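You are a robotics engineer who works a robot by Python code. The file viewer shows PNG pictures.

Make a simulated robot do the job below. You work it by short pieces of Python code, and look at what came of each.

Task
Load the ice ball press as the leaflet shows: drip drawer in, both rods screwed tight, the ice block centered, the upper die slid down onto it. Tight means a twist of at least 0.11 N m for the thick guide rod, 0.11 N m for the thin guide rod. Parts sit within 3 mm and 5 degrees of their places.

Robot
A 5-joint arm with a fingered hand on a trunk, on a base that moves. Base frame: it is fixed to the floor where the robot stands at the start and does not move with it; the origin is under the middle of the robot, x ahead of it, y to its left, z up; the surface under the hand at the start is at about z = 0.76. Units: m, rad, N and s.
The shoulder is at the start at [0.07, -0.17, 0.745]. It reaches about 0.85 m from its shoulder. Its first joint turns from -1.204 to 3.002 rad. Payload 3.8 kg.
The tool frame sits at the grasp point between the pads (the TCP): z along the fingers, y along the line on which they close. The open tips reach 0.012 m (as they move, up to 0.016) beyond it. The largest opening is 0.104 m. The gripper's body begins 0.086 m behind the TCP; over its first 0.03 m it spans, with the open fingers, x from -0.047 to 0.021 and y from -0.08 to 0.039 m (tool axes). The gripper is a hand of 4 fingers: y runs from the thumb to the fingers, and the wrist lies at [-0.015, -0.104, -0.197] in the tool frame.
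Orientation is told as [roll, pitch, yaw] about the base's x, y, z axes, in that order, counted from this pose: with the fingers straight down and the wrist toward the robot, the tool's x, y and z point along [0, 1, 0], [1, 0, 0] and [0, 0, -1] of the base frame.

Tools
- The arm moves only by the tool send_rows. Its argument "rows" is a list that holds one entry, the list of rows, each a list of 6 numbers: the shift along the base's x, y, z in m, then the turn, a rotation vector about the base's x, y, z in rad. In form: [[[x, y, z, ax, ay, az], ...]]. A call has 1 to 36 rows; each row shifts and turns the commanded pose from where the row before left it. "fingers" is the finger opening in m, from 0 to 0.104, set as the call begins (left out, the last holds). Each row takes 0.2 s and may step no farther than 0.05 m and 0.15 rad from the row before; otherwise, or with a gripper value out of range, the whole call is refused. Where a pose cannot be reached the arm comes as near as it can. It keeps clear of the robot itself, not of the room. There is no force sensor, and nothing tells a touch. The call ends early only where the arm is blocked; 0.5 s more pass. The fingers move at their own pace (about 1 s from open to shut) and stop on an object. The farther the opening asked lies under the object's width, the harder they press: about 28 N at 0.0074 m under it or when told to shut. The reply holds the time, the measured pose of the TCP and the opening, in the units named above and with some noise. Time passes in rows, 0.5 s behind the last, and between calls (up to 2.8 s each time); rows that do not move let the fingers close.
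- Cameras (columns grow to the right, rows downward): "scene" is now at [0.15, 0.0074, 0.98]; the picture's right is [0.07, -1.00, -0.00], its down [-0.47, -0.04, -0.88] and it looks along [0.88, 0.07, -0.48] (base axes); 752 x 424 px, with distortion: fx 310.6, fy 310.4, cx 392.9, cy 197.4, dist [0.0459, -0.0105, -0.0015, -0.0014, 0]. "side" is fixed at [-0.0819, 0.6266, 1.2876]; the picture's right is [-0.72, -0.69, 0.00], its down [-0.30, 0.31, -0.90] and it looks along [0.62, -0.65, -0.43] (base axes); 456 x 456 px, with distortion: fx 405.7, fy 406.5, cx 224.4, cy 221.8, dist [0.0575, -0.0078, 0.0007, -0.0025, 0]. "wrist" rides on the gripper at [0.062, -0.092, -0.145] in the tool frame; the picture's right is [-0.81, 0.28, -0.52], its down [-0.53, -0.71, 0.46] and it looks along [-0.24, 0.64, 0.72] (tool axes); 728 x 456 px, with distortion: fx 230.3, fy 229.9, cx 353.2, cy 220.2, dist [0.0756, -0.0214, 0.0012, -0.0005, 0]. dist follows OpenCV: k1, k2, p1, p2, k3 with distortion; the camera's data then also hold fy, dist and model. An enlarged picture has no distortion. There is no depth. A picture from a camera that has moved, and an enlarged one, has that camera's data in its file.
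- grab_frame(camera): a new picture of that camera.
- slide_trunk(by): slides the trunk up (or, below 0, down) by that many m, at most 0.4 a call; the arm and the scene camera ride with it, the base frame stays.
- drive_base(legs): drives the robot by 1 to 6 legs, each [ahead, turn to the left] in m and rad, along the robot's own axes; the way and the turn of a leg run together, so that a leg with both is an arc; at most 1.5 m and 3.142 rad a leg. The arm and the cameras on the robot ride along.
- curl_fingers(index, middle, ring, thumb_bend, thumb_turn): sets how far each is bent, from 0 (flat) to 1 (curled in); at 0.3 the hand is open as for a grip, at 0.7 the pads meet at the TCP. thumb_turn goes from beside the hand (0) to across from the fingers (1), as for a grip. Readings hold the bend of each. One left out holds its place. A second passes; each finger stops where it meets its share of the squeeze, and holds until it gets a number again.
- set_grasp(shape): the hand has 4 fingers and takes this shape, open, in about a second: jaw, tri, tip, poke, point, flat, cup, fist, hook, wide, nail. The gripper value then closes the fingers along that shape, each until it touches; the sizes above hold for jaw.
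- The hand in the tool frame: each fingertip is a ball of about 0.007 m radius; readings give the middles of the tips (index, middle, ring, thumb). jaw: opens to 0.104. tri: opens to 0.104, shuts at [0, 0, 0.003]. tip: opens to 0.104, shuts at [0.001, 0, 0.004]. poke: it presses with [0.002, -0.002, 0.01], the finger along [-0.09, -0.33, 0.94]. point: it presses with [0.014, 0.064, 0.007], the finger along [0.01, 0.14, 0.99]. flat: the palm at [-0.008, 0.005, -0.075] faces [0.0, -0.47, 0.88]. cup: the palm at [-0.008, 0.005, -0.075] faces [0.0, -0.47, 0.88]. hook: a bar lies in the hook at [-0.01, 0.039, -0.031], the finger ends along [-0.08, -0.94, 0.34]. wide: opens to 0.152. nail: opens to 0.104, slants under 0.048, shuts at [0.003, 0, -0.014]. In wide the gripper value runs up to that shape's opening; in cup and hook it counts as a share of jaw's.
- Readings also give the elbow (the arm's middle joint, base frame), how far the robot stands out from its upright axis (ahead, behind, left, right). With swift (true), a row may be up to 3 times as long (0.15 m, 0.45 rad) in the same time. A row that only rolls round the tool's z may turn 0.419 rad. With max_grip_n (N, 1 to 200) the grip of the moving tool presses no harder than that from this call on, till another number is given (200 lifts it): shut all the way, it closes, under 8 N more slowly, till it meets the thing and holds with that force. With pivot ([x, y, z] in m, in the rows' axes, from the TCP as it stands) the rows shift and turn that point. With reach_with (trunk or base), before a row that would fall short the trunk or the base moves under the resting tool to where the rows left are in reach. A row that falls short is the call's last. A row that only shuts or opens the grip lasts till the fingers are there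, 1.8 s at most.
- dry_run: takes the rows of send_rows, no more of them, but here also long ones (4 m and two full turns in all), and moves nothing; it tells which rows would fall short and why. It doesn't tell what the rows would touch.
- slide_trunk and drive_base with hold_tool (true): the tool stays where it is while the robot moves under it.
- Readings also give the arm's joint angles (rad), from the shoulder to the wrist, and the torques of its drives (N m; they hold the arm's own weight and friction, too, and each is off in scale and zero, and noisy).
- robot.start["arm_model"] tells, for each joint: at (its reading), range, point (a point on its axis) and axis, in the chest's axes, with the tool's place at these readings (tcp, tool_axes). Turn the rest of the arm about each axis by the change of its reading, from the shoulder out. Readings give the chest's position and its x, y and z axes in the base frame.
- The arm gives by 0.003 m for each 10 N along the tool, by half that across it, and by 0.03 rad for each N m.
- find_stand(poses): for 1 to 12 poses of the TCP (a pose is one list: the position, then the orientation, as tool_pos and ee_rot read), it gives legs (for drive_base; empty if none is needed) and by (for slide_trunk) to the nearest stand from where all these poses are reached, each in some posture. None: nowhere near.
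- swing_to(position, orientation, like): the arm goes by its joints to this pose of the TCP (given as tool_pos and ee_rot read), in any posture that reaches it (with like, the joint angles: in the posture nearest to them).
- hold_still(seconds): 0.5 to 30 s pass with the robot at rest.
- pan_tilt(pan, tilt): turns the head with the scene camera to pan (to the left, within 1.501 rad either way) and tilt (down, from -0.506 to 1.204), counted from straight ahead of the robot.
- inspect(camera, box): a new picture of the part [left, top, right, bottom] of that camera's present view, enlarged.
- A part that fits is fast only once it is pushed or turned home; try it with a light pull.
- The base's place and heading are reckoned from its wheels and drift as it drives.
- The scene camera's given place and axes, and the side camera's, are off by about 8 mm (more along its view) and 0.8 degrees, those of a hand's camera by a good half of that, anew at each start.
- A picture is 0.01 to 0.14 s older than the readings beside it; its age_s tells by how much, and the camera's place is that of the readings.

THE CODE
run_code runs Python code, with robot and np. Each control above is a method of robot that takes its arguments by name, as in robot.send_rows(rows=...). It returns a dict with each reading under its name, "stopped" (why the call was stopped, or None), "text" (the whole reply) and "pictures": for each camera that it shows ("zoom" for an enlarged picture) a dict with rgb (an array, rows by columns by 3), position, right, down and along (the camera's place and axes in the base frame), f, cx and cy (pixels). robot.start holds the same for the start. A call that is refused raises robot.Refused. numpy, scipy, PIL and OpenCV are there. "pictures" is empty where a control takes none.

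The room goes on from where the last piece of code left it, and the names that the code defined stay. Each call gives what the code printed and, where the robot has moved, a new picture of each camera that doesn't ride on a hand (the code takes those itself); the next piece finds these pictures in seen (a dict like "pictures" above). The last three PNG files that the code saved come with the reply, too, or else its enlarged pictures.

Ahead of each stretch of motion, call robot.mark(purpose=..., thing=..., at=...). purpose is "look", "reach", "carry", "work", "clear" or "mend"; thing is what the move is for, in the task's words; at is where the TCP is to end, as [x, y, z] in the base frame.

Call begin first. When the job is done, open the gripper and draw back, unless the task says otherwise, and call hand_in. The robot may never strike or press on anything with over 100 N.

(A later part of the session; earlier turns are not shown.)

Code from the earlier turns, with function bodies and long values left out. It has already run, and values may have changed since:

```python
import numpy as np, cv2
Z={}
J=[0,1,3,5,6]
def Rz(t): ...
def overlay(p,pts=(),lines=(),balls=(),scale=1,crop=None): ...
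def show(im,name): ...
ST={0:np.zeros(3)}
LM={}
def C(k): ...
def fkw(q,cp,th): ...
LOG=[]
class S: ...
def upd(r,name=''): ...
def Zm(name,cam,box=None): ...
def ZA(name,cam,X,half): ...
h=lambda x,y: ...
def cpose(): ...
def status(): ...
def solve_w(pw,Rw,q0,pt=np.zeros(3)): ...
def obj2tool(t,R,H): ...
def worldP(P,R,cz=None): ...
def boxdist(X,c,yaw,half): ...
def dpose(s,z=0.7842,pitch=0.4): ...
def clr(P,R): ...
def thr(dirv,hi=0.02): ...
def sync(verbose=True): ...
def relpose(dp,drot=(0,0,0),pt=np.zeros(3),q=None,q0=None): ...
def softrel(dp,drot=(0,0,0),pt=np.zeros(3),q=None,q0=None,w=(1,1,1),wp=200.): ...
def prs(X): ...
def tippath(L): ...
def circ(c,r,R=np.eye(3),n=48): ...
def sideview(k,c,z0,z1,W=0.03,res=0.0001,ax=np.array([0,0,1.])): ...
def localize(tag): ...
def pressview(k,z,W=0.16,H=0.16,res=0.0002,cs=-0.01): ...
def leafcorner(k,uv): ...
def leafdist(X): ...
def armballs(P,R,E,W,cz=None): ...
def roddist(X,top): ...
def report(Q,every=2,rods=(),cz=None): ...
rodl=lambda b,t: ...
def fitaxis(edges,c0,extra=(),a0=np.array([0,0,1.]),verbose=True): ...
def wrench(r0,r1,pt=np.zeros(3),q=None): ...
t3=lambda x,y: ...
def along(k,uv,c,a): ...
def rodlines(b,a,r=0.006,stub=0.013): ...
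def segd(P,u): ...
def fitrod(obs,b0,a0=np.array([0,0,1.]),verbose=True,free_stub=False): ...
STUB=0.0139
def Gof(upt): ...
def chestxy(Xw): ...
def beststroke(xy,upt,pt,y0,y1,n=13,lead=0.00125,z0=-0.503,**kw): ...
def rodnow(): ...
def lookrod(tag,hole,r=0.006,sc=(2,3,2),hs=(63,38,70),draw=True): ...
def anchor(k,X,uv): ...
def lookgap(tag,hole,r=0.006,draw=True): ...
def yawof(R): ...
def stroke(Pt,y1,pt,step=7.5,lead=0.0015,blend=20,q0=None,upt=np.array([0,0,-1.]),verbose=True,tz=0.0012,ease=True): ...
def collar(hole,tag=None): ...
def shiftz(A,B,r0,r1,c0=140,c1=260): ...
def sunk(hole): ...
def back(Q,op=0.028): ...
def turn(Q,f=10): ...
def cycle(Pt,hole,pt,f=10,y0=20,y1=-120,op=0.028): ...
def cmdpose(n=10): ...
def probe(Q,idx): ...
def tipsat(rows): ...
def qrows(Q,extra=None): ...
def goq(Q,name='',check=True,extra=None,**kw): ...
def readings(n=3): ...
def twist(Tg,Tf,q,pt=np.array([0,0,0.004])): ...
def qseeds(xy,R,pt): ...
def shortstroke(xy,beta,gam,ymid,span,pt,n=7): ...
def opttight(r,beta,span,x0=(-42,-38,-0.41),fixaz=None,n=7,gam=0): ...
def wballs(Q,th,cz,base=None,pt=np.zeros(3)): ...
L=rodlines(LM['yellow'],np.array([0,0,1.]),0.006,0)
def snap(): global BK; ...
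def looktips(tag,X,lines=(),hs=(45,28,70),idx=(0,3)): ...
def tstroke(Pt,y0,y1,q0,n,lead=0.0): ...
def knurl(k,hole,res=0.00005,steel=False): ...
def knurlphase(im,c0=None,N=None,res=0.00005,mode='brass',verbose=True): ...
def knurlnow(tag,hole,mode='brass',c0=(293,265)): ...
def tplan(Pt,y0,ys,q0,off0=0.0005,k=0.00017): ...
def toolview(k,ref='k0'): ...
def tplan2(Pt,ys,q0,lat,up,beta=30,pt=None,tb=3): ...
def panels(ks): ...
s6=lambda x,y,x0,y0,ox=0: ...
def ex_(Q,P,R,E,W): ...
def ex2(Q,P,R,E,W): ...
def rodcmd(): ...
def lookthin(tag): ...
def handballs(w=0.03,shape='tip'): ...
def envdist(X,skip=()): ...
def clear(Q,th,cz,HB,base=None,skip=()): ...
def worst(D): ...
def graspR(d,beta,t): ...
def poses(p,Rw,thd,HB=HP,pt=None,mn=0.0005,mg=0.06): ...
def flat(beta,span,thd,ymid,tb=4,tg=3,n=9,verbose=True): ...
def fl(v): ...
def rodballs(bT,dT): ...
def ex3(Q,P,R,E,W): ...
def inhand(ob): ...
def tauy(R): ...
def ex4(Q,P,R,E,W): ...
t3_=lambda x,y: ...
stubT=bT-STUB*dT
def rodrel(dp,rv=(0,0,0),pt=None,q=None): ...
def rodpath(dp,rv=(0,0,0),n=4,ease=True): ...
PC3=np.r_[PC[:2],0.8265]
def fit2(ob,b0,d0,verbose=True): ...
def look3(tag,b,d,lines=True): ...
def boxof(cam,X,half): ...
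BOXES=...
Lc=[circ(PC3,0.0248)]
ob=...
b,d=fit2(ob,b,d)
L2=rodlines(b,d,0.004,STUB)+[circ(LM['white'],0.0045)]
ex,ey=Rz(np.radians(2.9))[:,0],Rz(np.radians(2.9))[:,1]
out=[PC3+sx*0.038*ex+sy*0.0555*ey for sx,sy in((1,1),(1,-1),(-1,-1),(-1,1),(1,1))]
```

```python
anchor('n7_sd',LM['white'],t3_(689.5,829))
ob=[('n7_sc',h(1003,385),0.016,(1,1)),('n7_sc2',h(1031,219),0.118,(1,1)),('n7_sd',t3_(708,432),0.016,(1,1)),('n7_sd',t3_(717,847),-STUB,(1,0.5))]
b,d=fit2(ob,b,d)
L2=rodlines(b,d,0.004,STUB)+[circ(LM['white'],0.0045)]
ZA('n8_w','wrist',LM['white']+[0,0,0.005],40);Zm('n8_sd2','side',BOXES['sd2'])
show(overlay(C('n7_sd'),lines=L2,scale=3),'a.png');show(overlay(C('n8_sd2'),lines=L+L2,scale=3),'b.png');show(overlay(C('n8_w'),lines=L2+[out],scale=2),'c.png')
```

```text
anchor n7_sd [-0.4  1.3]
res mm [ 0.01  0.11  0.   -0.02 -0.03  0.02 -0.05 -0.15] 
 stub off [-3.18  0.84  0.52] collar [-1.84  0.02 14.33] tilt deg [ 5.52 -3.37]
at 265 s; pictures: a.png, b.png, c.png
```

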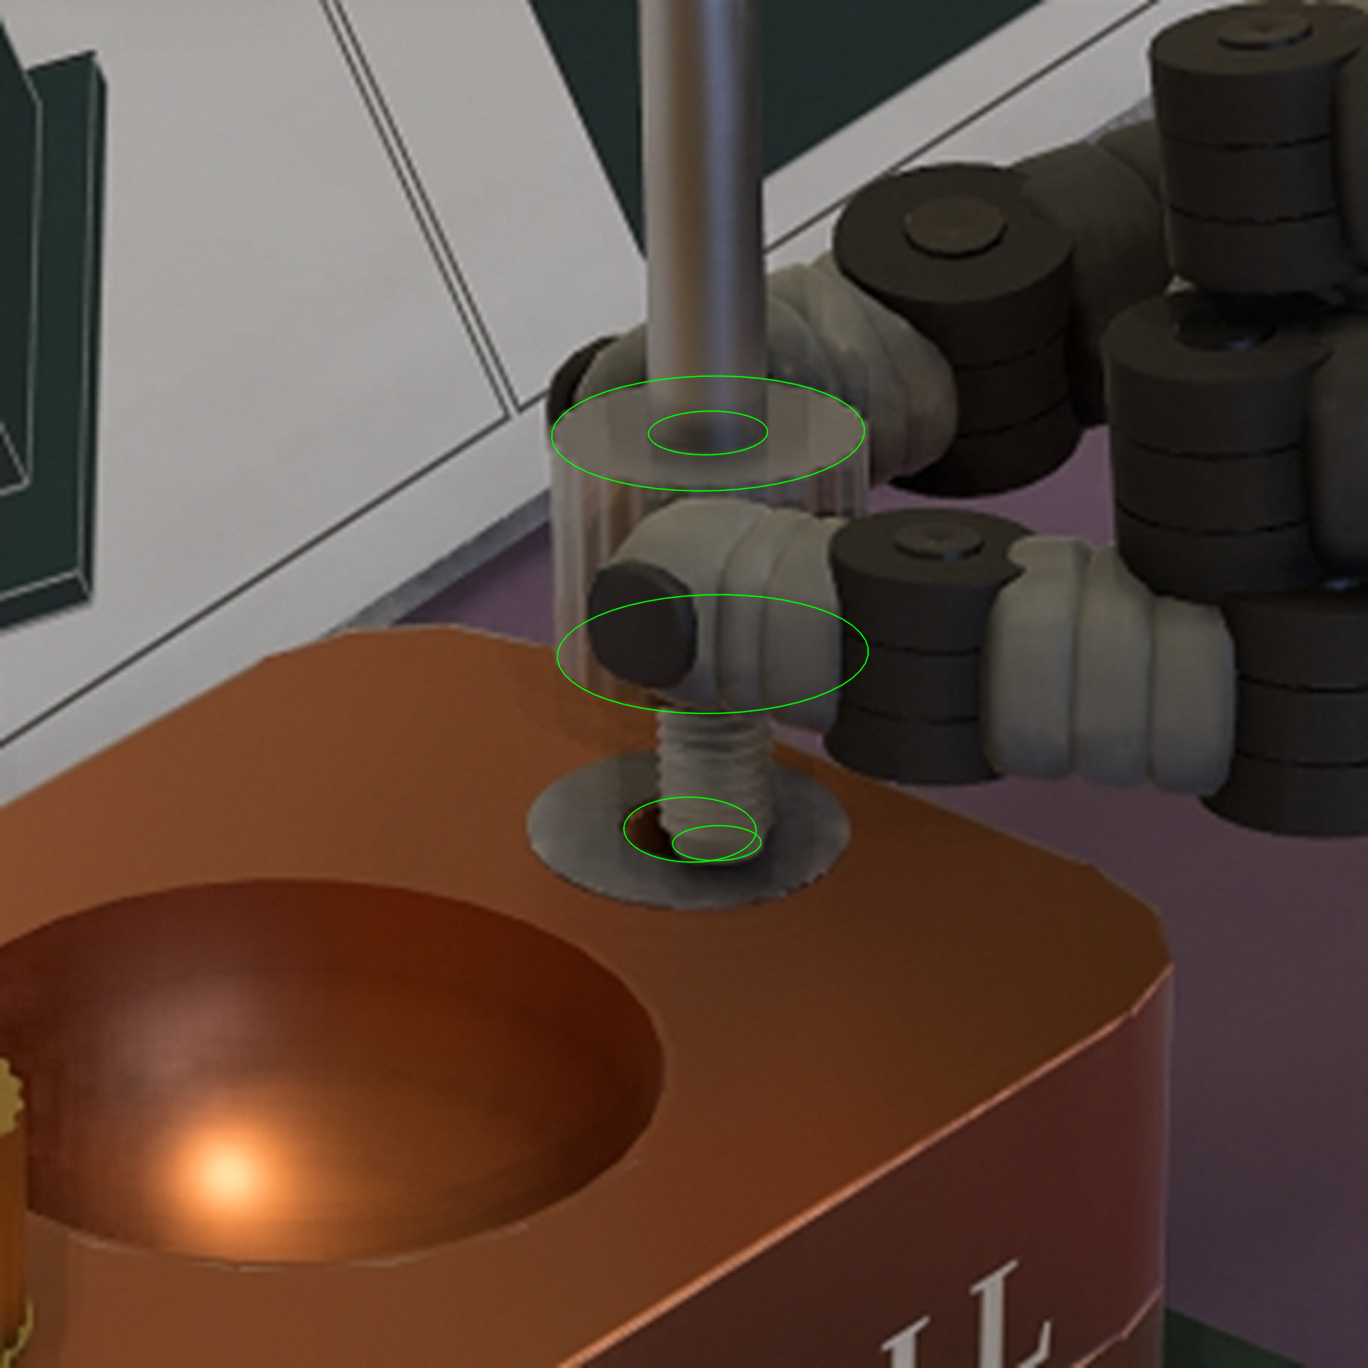

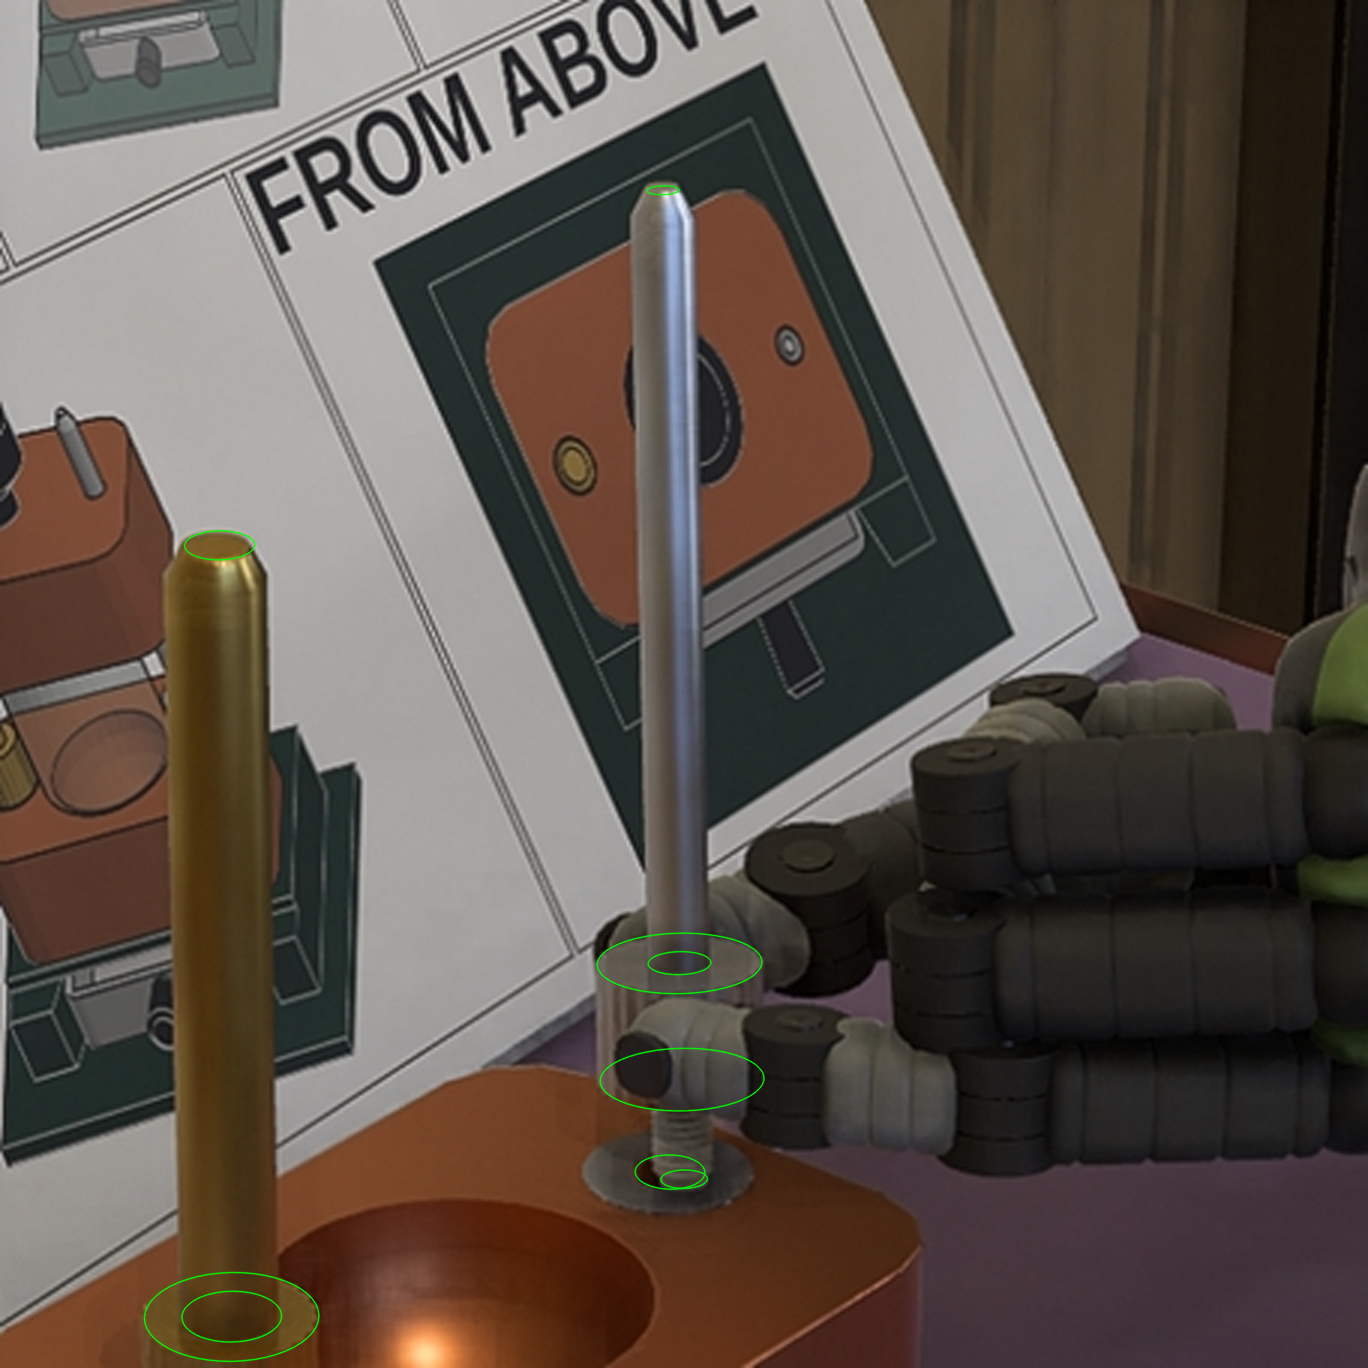

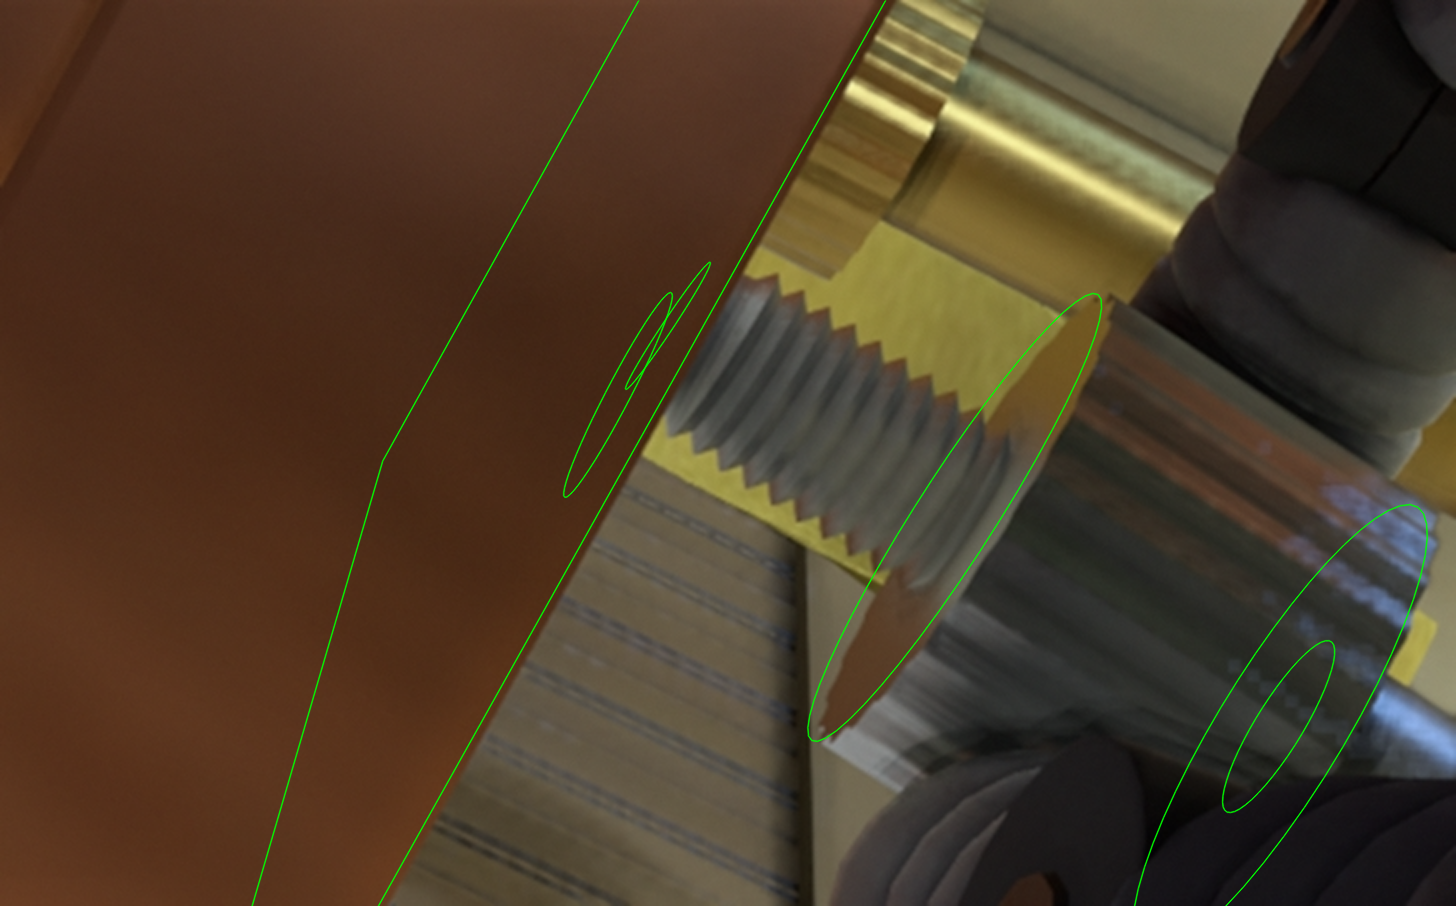

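```python
def setstub(b,d):
    """stub tip in the commanded tool frame, by way of the pinch"""
    global stubT
    cp,th=cpose();P,R,_,_=fkw(S.q,(0,0,0),th+ST[S.stand][2]);dT_=R.T@d
    stubT=np.array([0.0015,-0.001,0.0035])-dT_*0.0235;return stubT
print(stubT,setstub(b,d))
off=LM['white']-(b-STUB*d);rv=np.cross(d,[0,0,1.])
Q1=rodrel(off*[.25,.25,0]+[0,0,0.0005],rv*0.1)[0];Q2=rodrel(off*[.7,.7,0]+[0,0,0.0006],rv*0.25)[0];Q3,y=rodrel(off*[1,1,0]+[0,0,0.0003],rv*0.35)
Q=np.array([S.q,Q1,Q2,Q3]);print(y,qrows(Q)[0].round(4))
goq(Q,'thin_shift');print(S.r['fingertips'])
look3('n9',b,d)
show(overlay(C('n9_sd'),scale=3),'a.png');show(overlay(C('n9_sc'),lines=L+Lc,scale=2),'b.png');show(overlay(C('n9_sc2'),lines=L,scale=2),'c.png')
```

```text
[0.025  0.0025 0.0048] [0.0248 0.0015 0.0056]
0.19211514182745984 [[ 0.0006 -0.      0.0005 -0.0057 -0.0097  0.0026]
 [ 0.0011 -0.0002  0.0002 -0.0086 -0.0146  0.0013]
 [ 0.0007 -0.0001 -0.0003 -0.0058 -0.0097 -0.0006]]
t 265.6 tcp [0.4607 0.0091 0.8522] rpy [-84.1   1.8 138.9] open 0.015 | cz 1.3342 (1.3349) th 58.77 | meas-cmd [-1.9  2.   0.4] [0.09 0.19 0.2 ] dq [-0.005  0.002  0.012 -0.007  0.001] tau [-4.18  8.49  1.11  0.89  0.03]
[[0.0008, 0.0135, 0.0033], [-0.0081, -0.0021, -0.0587], [-0.025, -0.0054, -0.0662], [0.0015, -0.016, 0.0026]]
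at 266 s; pictures: scene, side, a.png, b.png, c.png
```

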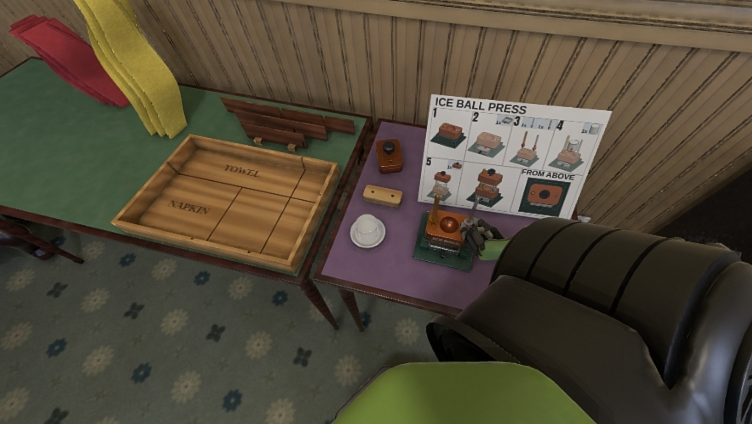

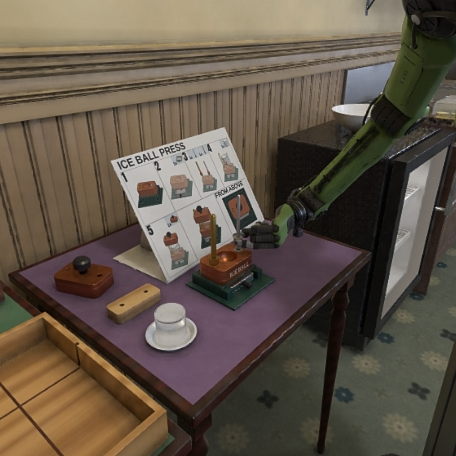

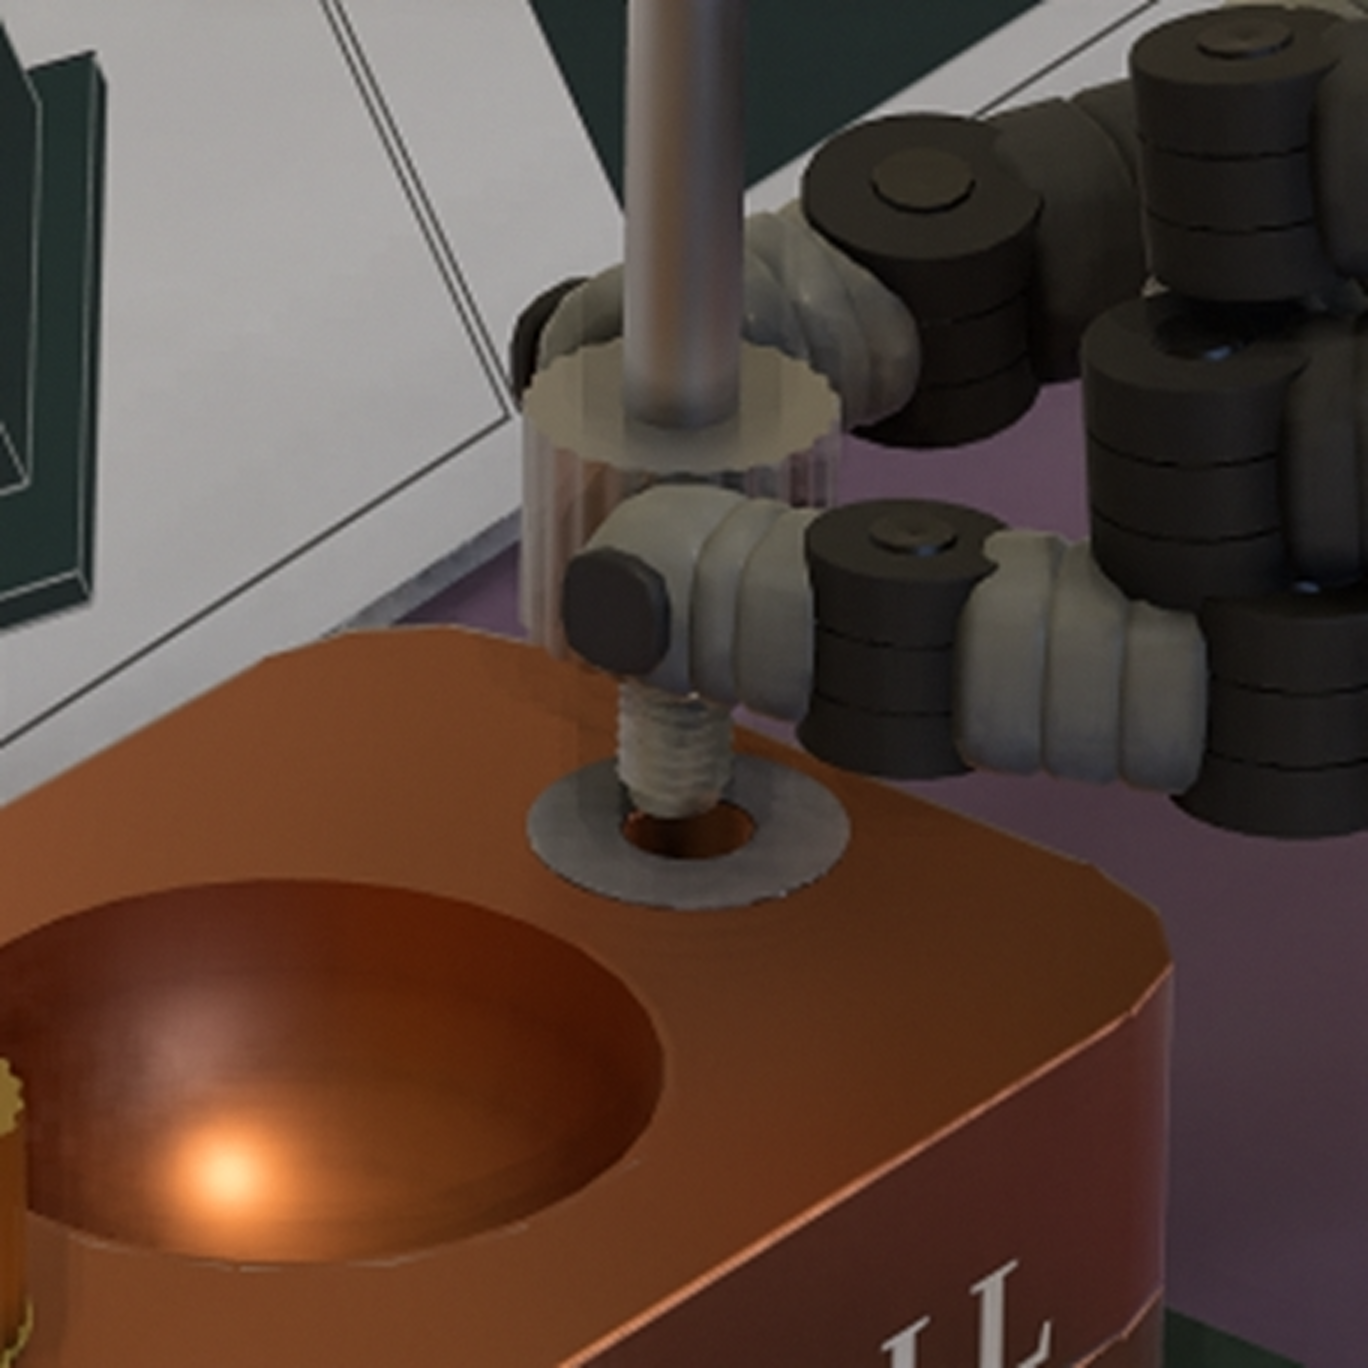

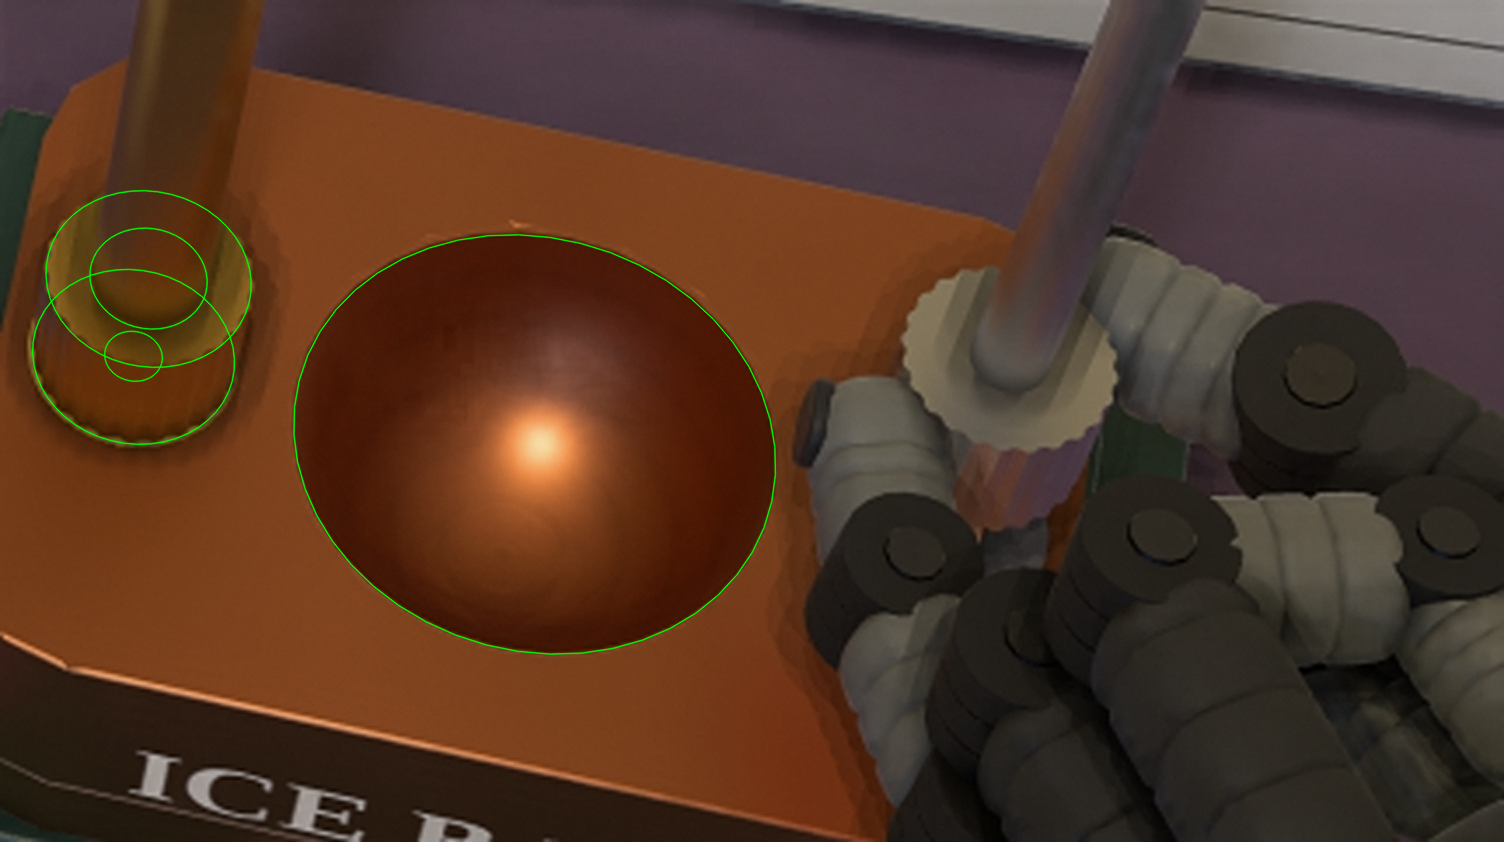

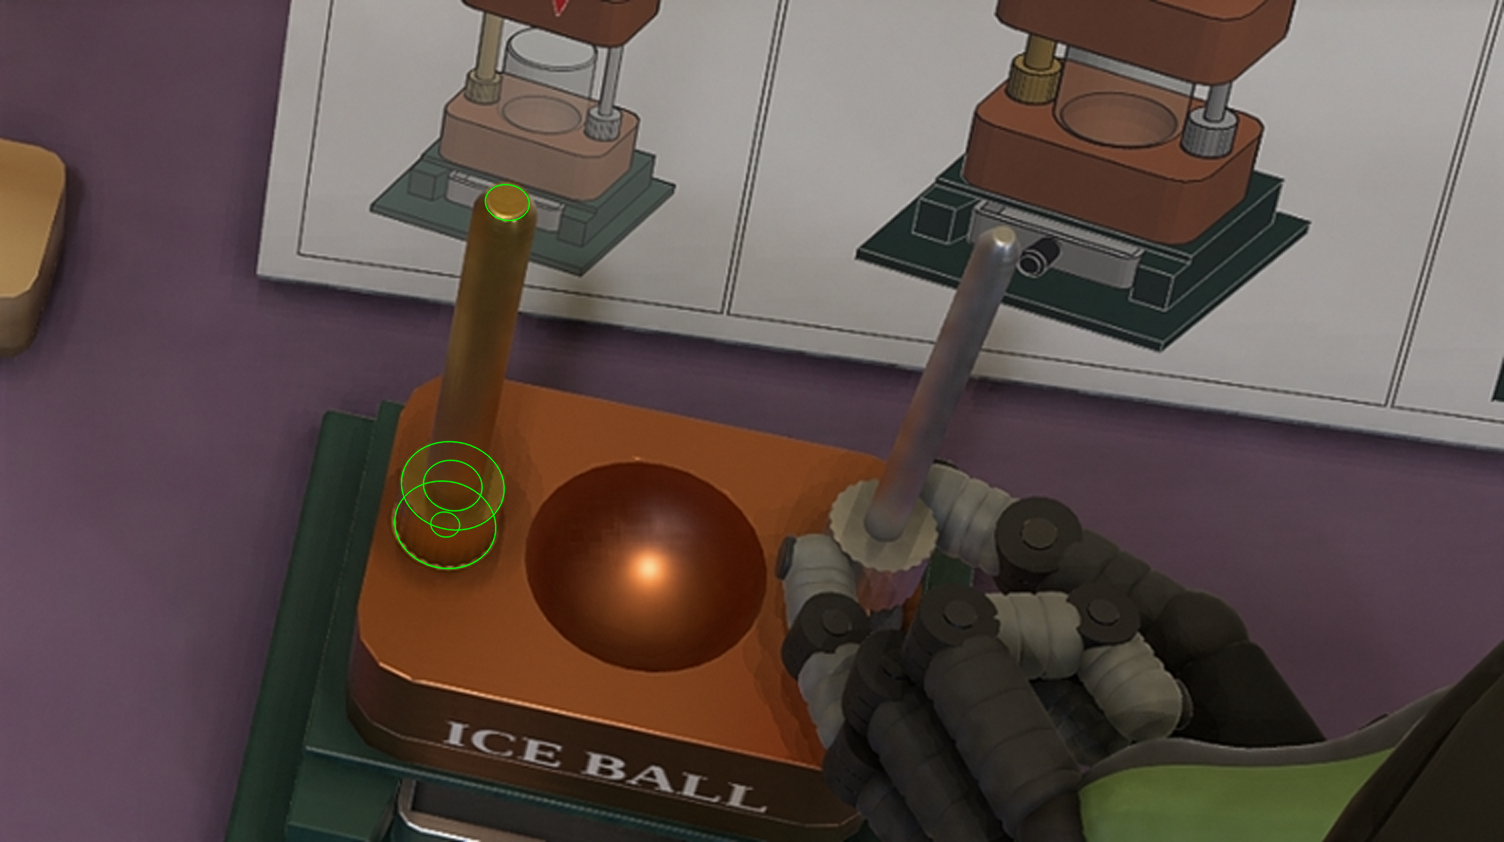

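```python
anchor('n9_sd',LM['white'],t3_(689.5,829))
ob=[('n9_sc',h(1010,358),0.016,(1,1)),('n9_sc2',h(1001,235),0.118,(1,1)),('n9_sd',t3_(682,403),0.016,(1,1)),('n9_sd',t3_(675,797),-STUB,(1,0.5))]
b,d=fit2(ob,b,d)
L2=rodlines(b,d,0.004,STUB)+[circ(LM['white'],0.0045)]
Zm('n10_sd','side',BOXES['sd'])
print(np.abs(Z['n10_sd']['rgb'].astype(float)-Z['n9_sd']['rgb']).mean())
show(overlay(C('n10_sd'),lines=L2,scale=3),'a.png')
```

```text
anchor n9_sd [-0.4  1.3]
res mm [-0.    0.04  0.01  0.   -0.05  0.01  0.02 -0.06] 
 stub off [ 1.8  -0.53  1.72] collar [ 1.92 -0.69 15.62] tilt deg [ 0.47 -0.65]
0.8011279111521494
at 266 s; pictures: a.png
```

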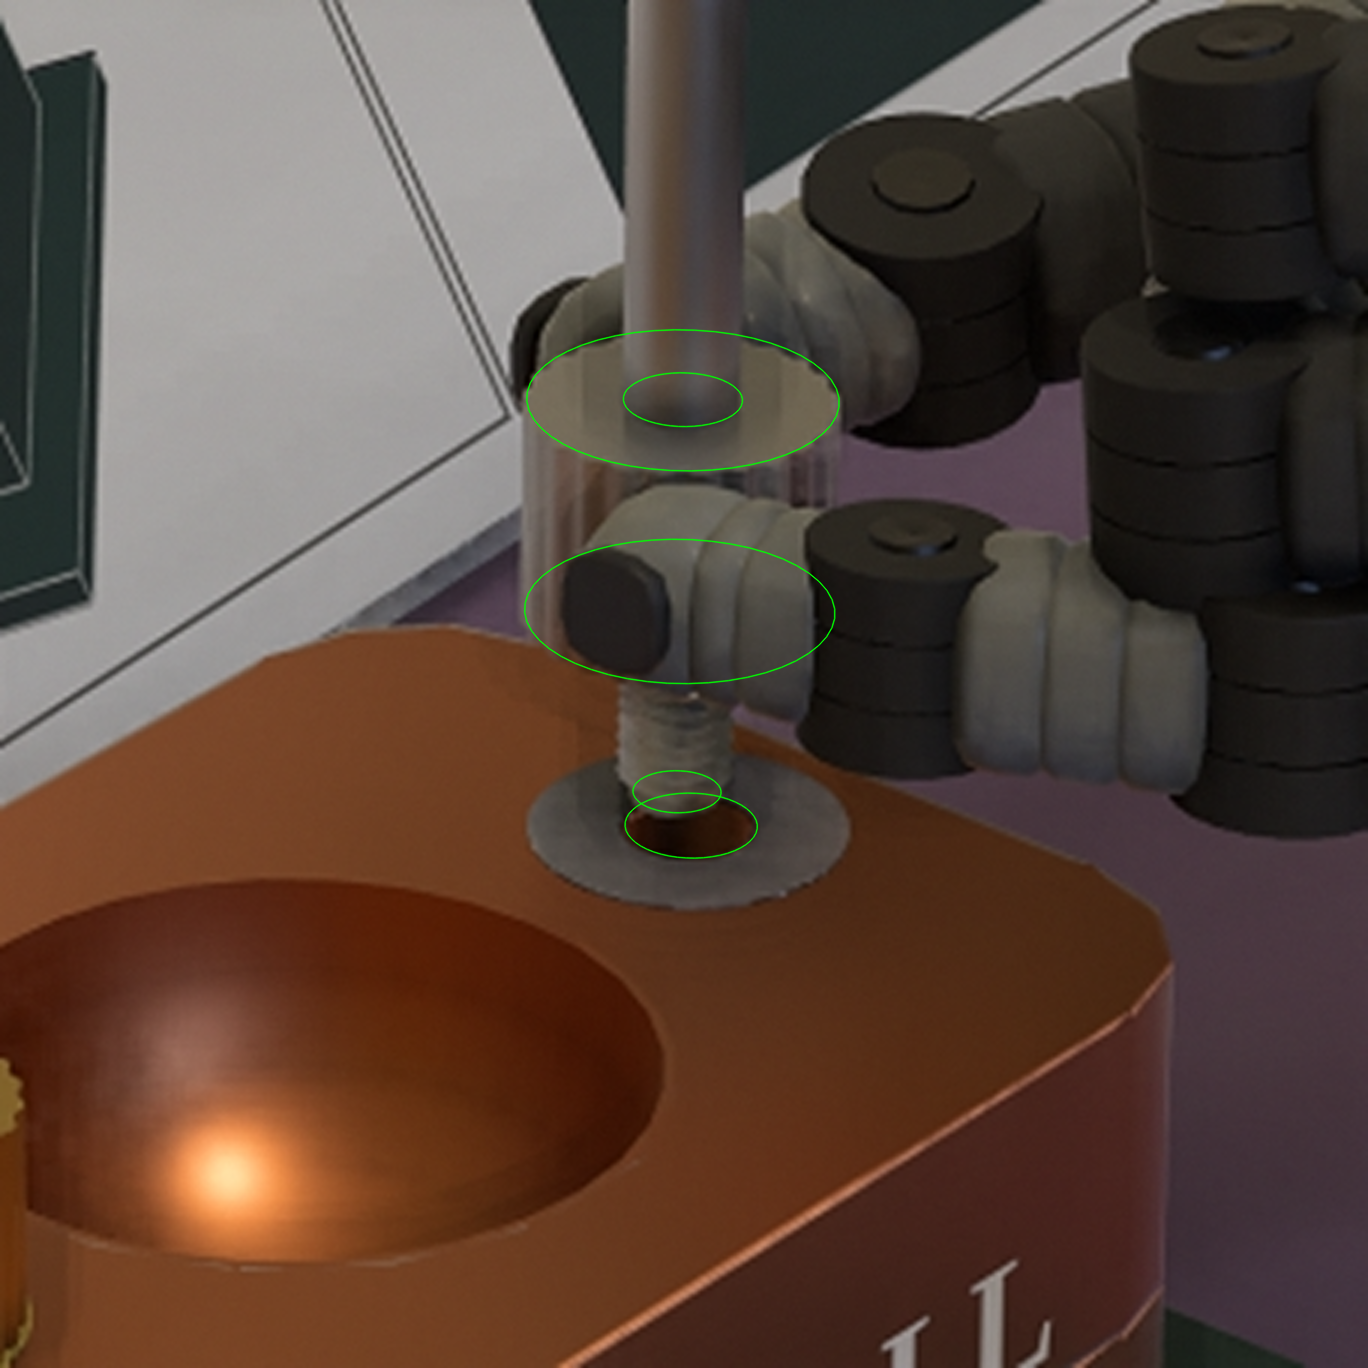

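```python
setstub(b,d);off=LM['white']-(b-STUB*d)
Q=np.array([S.q,rodrel(off*[.8,.8,0]+[0,0,-0.0004])[0],rodrel(off*[1,1,0]+[0,0,-0.0013])[0],rodrel(off+[0,0,-0.001])[0]]);print(qrows(Q)[0].round(4))
goq(Q,'thin_dip');print(S.r['fingertips'])
look3('n11',b,d)
show(overlay(C('n11_sd'),scale=3),'a.png');show(overlay(C('n11_sc'),lines=L+Lc,scale=2),'b.png');show(overlay(C('n11_sc2'),lines=L,scale=2),'c.png')
```

```text
[[-0.0015  0.0005 -0.0004  0.     -0.     -0.0006]
 [-0.0003  0.0001 -0.0009  0.      0.     -0.0033]
 [ 0.      0.     -0.0015  0.      0.     -0.0056]]
t 266.5 tcp [0.4589 0.0086 0.8508] rpy [-83.9   1.9 138.3] open 0.0148 | cz 1.3342 (1.3349) th 58.77 | meas-cmd [-1.9  1.   1.7] [-0.08  0.26  0.11] dq [-0.003  0.001  0.012 -0.008  0.002] tau [-3.45  8.46  0.9   0.87  0.06]
[[0.0008, 0.0135, 0.0033], [-0.0081, -0.0021, -0.0587], [-0.025, -0.0054, -0.0662], [0.0009, -0.016, 0.0029]]
at 266 s; pictures: scene, side, a.png, b.png, c.png
```

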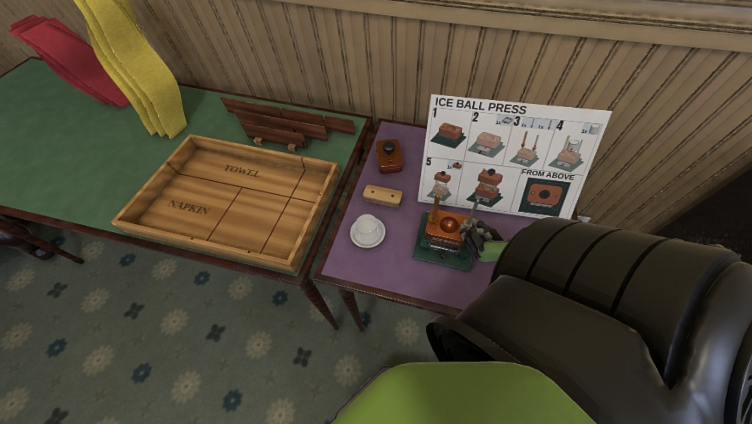

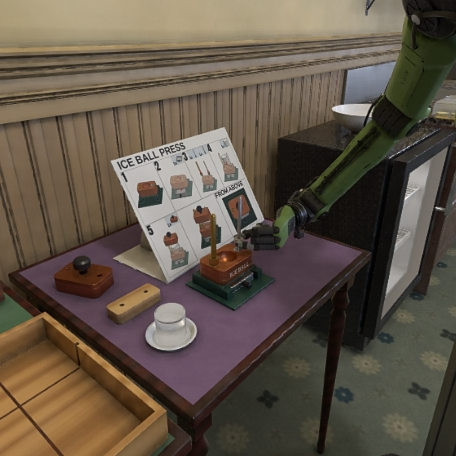

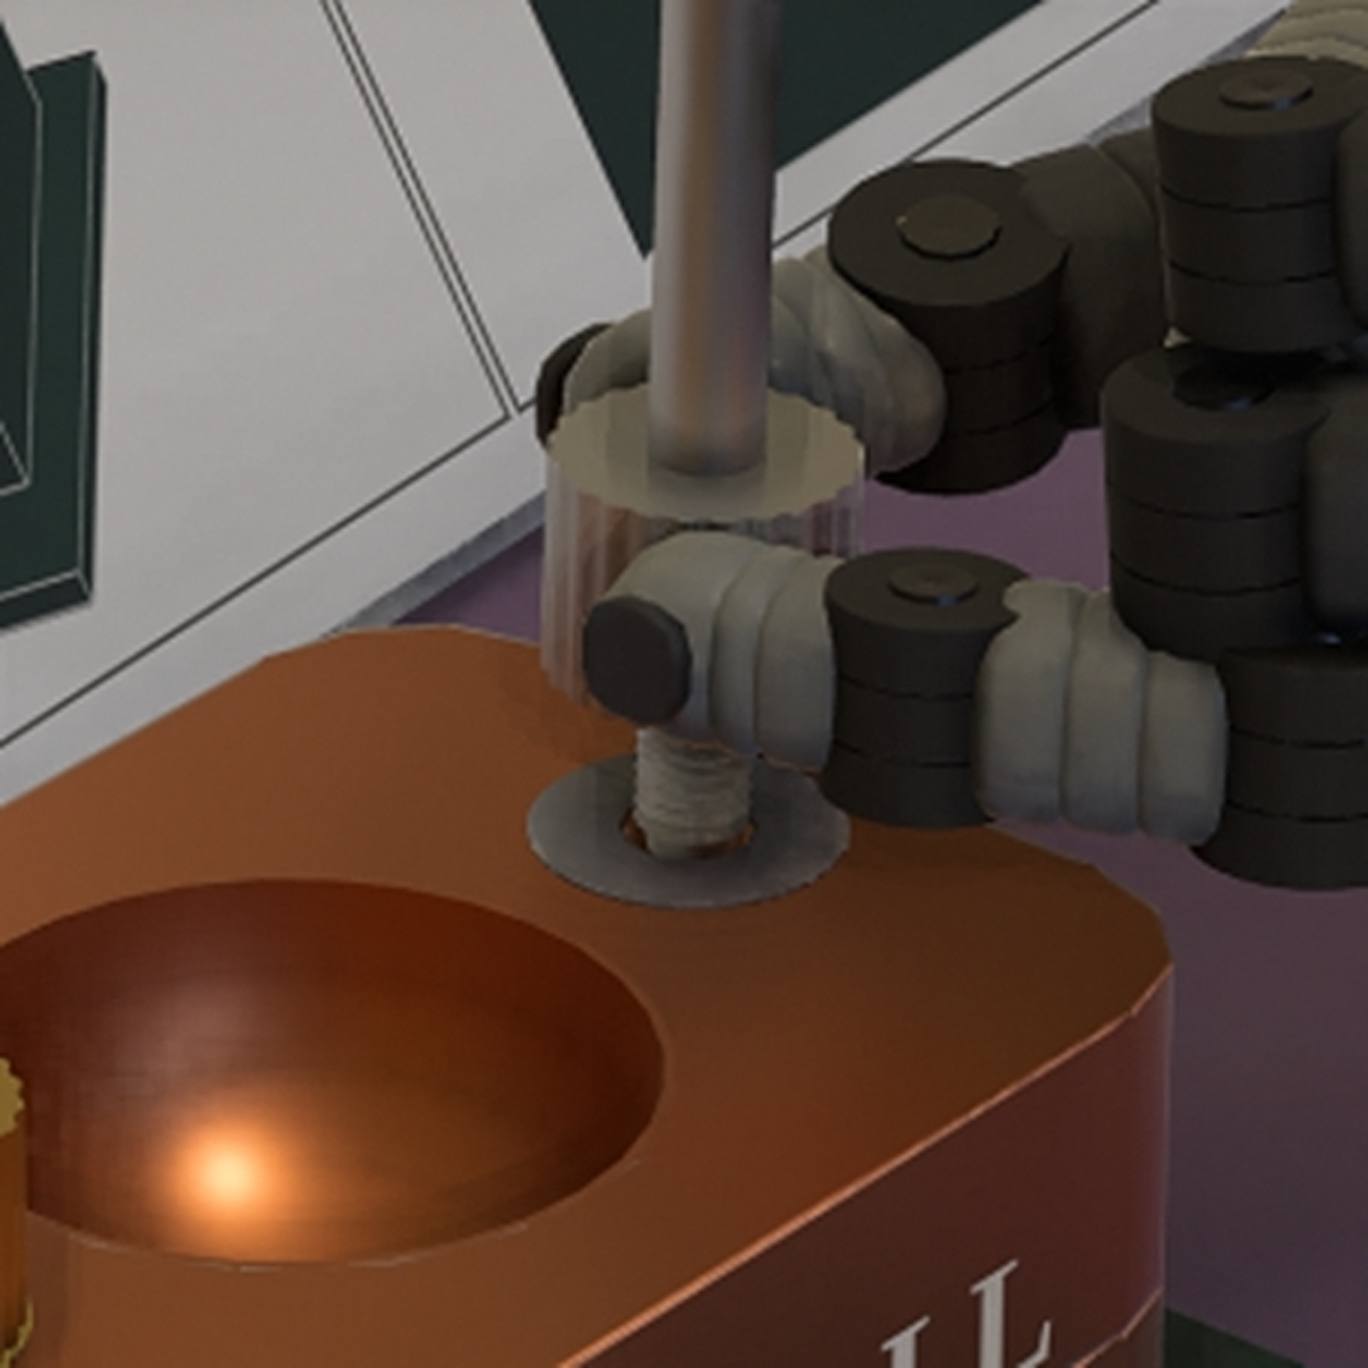

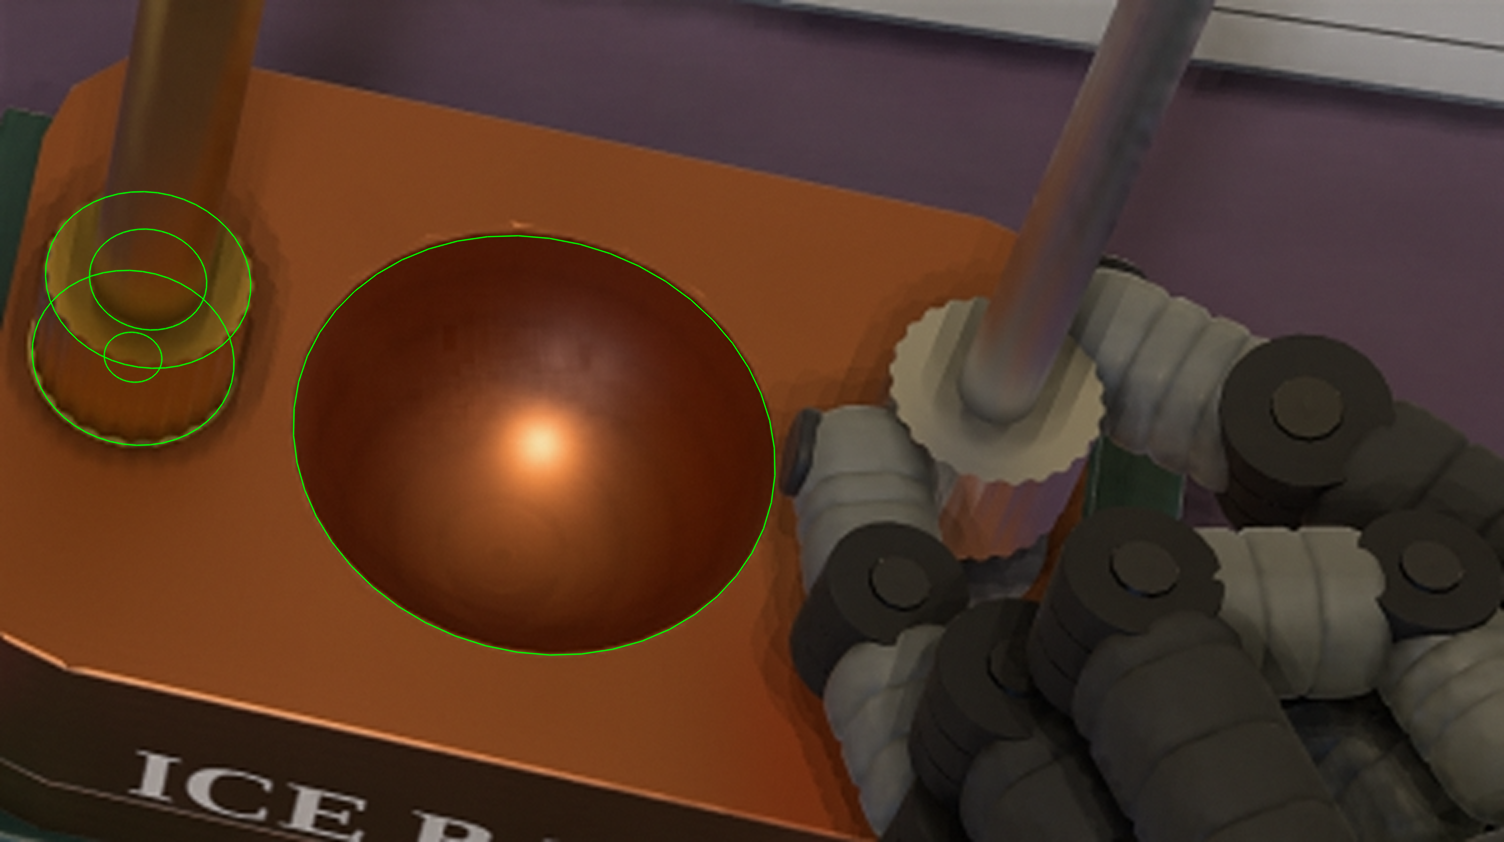

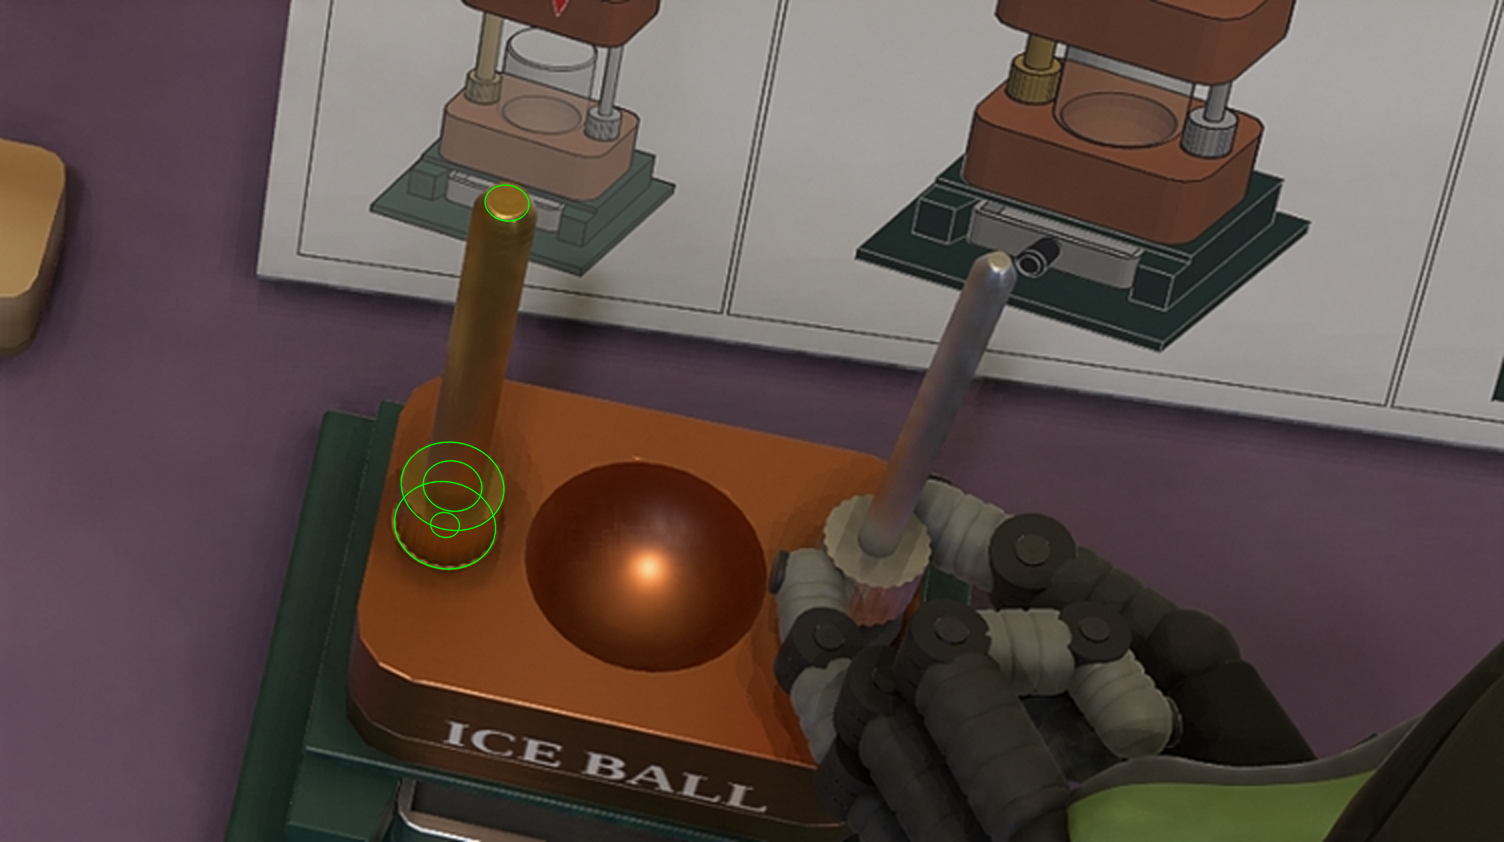

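```python
anchor('n11_sd',LM['white'],t3_(689.5,829))
ob=[('n11_sc',h(997,389),0.016,(1,1)),('n11_sc2',h(997,260),0.118,(1,1)),('n11_sd',t3_(705,450),0.016,(1,1)),('n11_sd',t3_(691,840),-STUB,(1,0.2))]
b,d=fit2(ob,b,d)
setstub(b,d);off=LM['white']-(b-STUB*d);rv=np.cross(d,[0,0,1.])
assert np.linalg.norm(off[:2])<0.0009
Q=np.array([S.q,rodrel(off*[1,1,0]+[0,0,-0.001],rv*.5)[0],rodrel(off*[1,1,0]+[0,0,-0.0025],rv*.8)[0],rodrel(off*[1,1,0]+[0,0,-0.004],rv*.8)[0]]);print(qrows(Q)[0].round(4))
goq(Q,'thin_in1');print(S.r['fingertips'])
look3('n12',b,d)
show(overlay(C('n12_sd'),scale=3),'a.png');show(overlay(C('n12_sc'),lines=L+Lc,scale=2),'b.png');show(overlay(C('n12_sc2'),lines=L,scale=2),'c.png')
```

```text
anchor n11_sd [-0.4  1.3]
res mm [ 0.02  0.15 -0.   -0.   -0.12 -0.08 -0.01 -0.  ] 
 stub off [-0.19  0.06 -0.75] collar [-0.25 -0.2  13.14] tilt deg [-0.22 -1.09]
[[ 0.0002  0.0002 -0.0009 -0.0095  0.0018 -0.0016]
 [ 0.      0.0001 -0.0015 -0.0057  0.0011 -0.0045]
 [ 0.      0.     -0.0015  0.      0.     -0.0059]]
t 267.3 tcp [0.4592 0.0089 0.8472] rpy [-83.5   2.8 137.8] open 0.0148 | cz 1.3342 (1.3349) th 58.77 | meas-cmd [-1.8  0.9  2.1] [-0.08 -0.27  0.27] dq [-0.005  0.003  0.013 -0.008 -0.004] tau [-3.44  8.32  0.52  0.94  0.06]
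[[0.0008, 0.0135, 0.0033], [-0.0081, -0.0021, -0.0587], [-0.025, -0.0054, -0.0662], [0.0009, -0.016, 0.0029]]
at 267 s; pictures: scene, side, a.png, b.png, c.png
```

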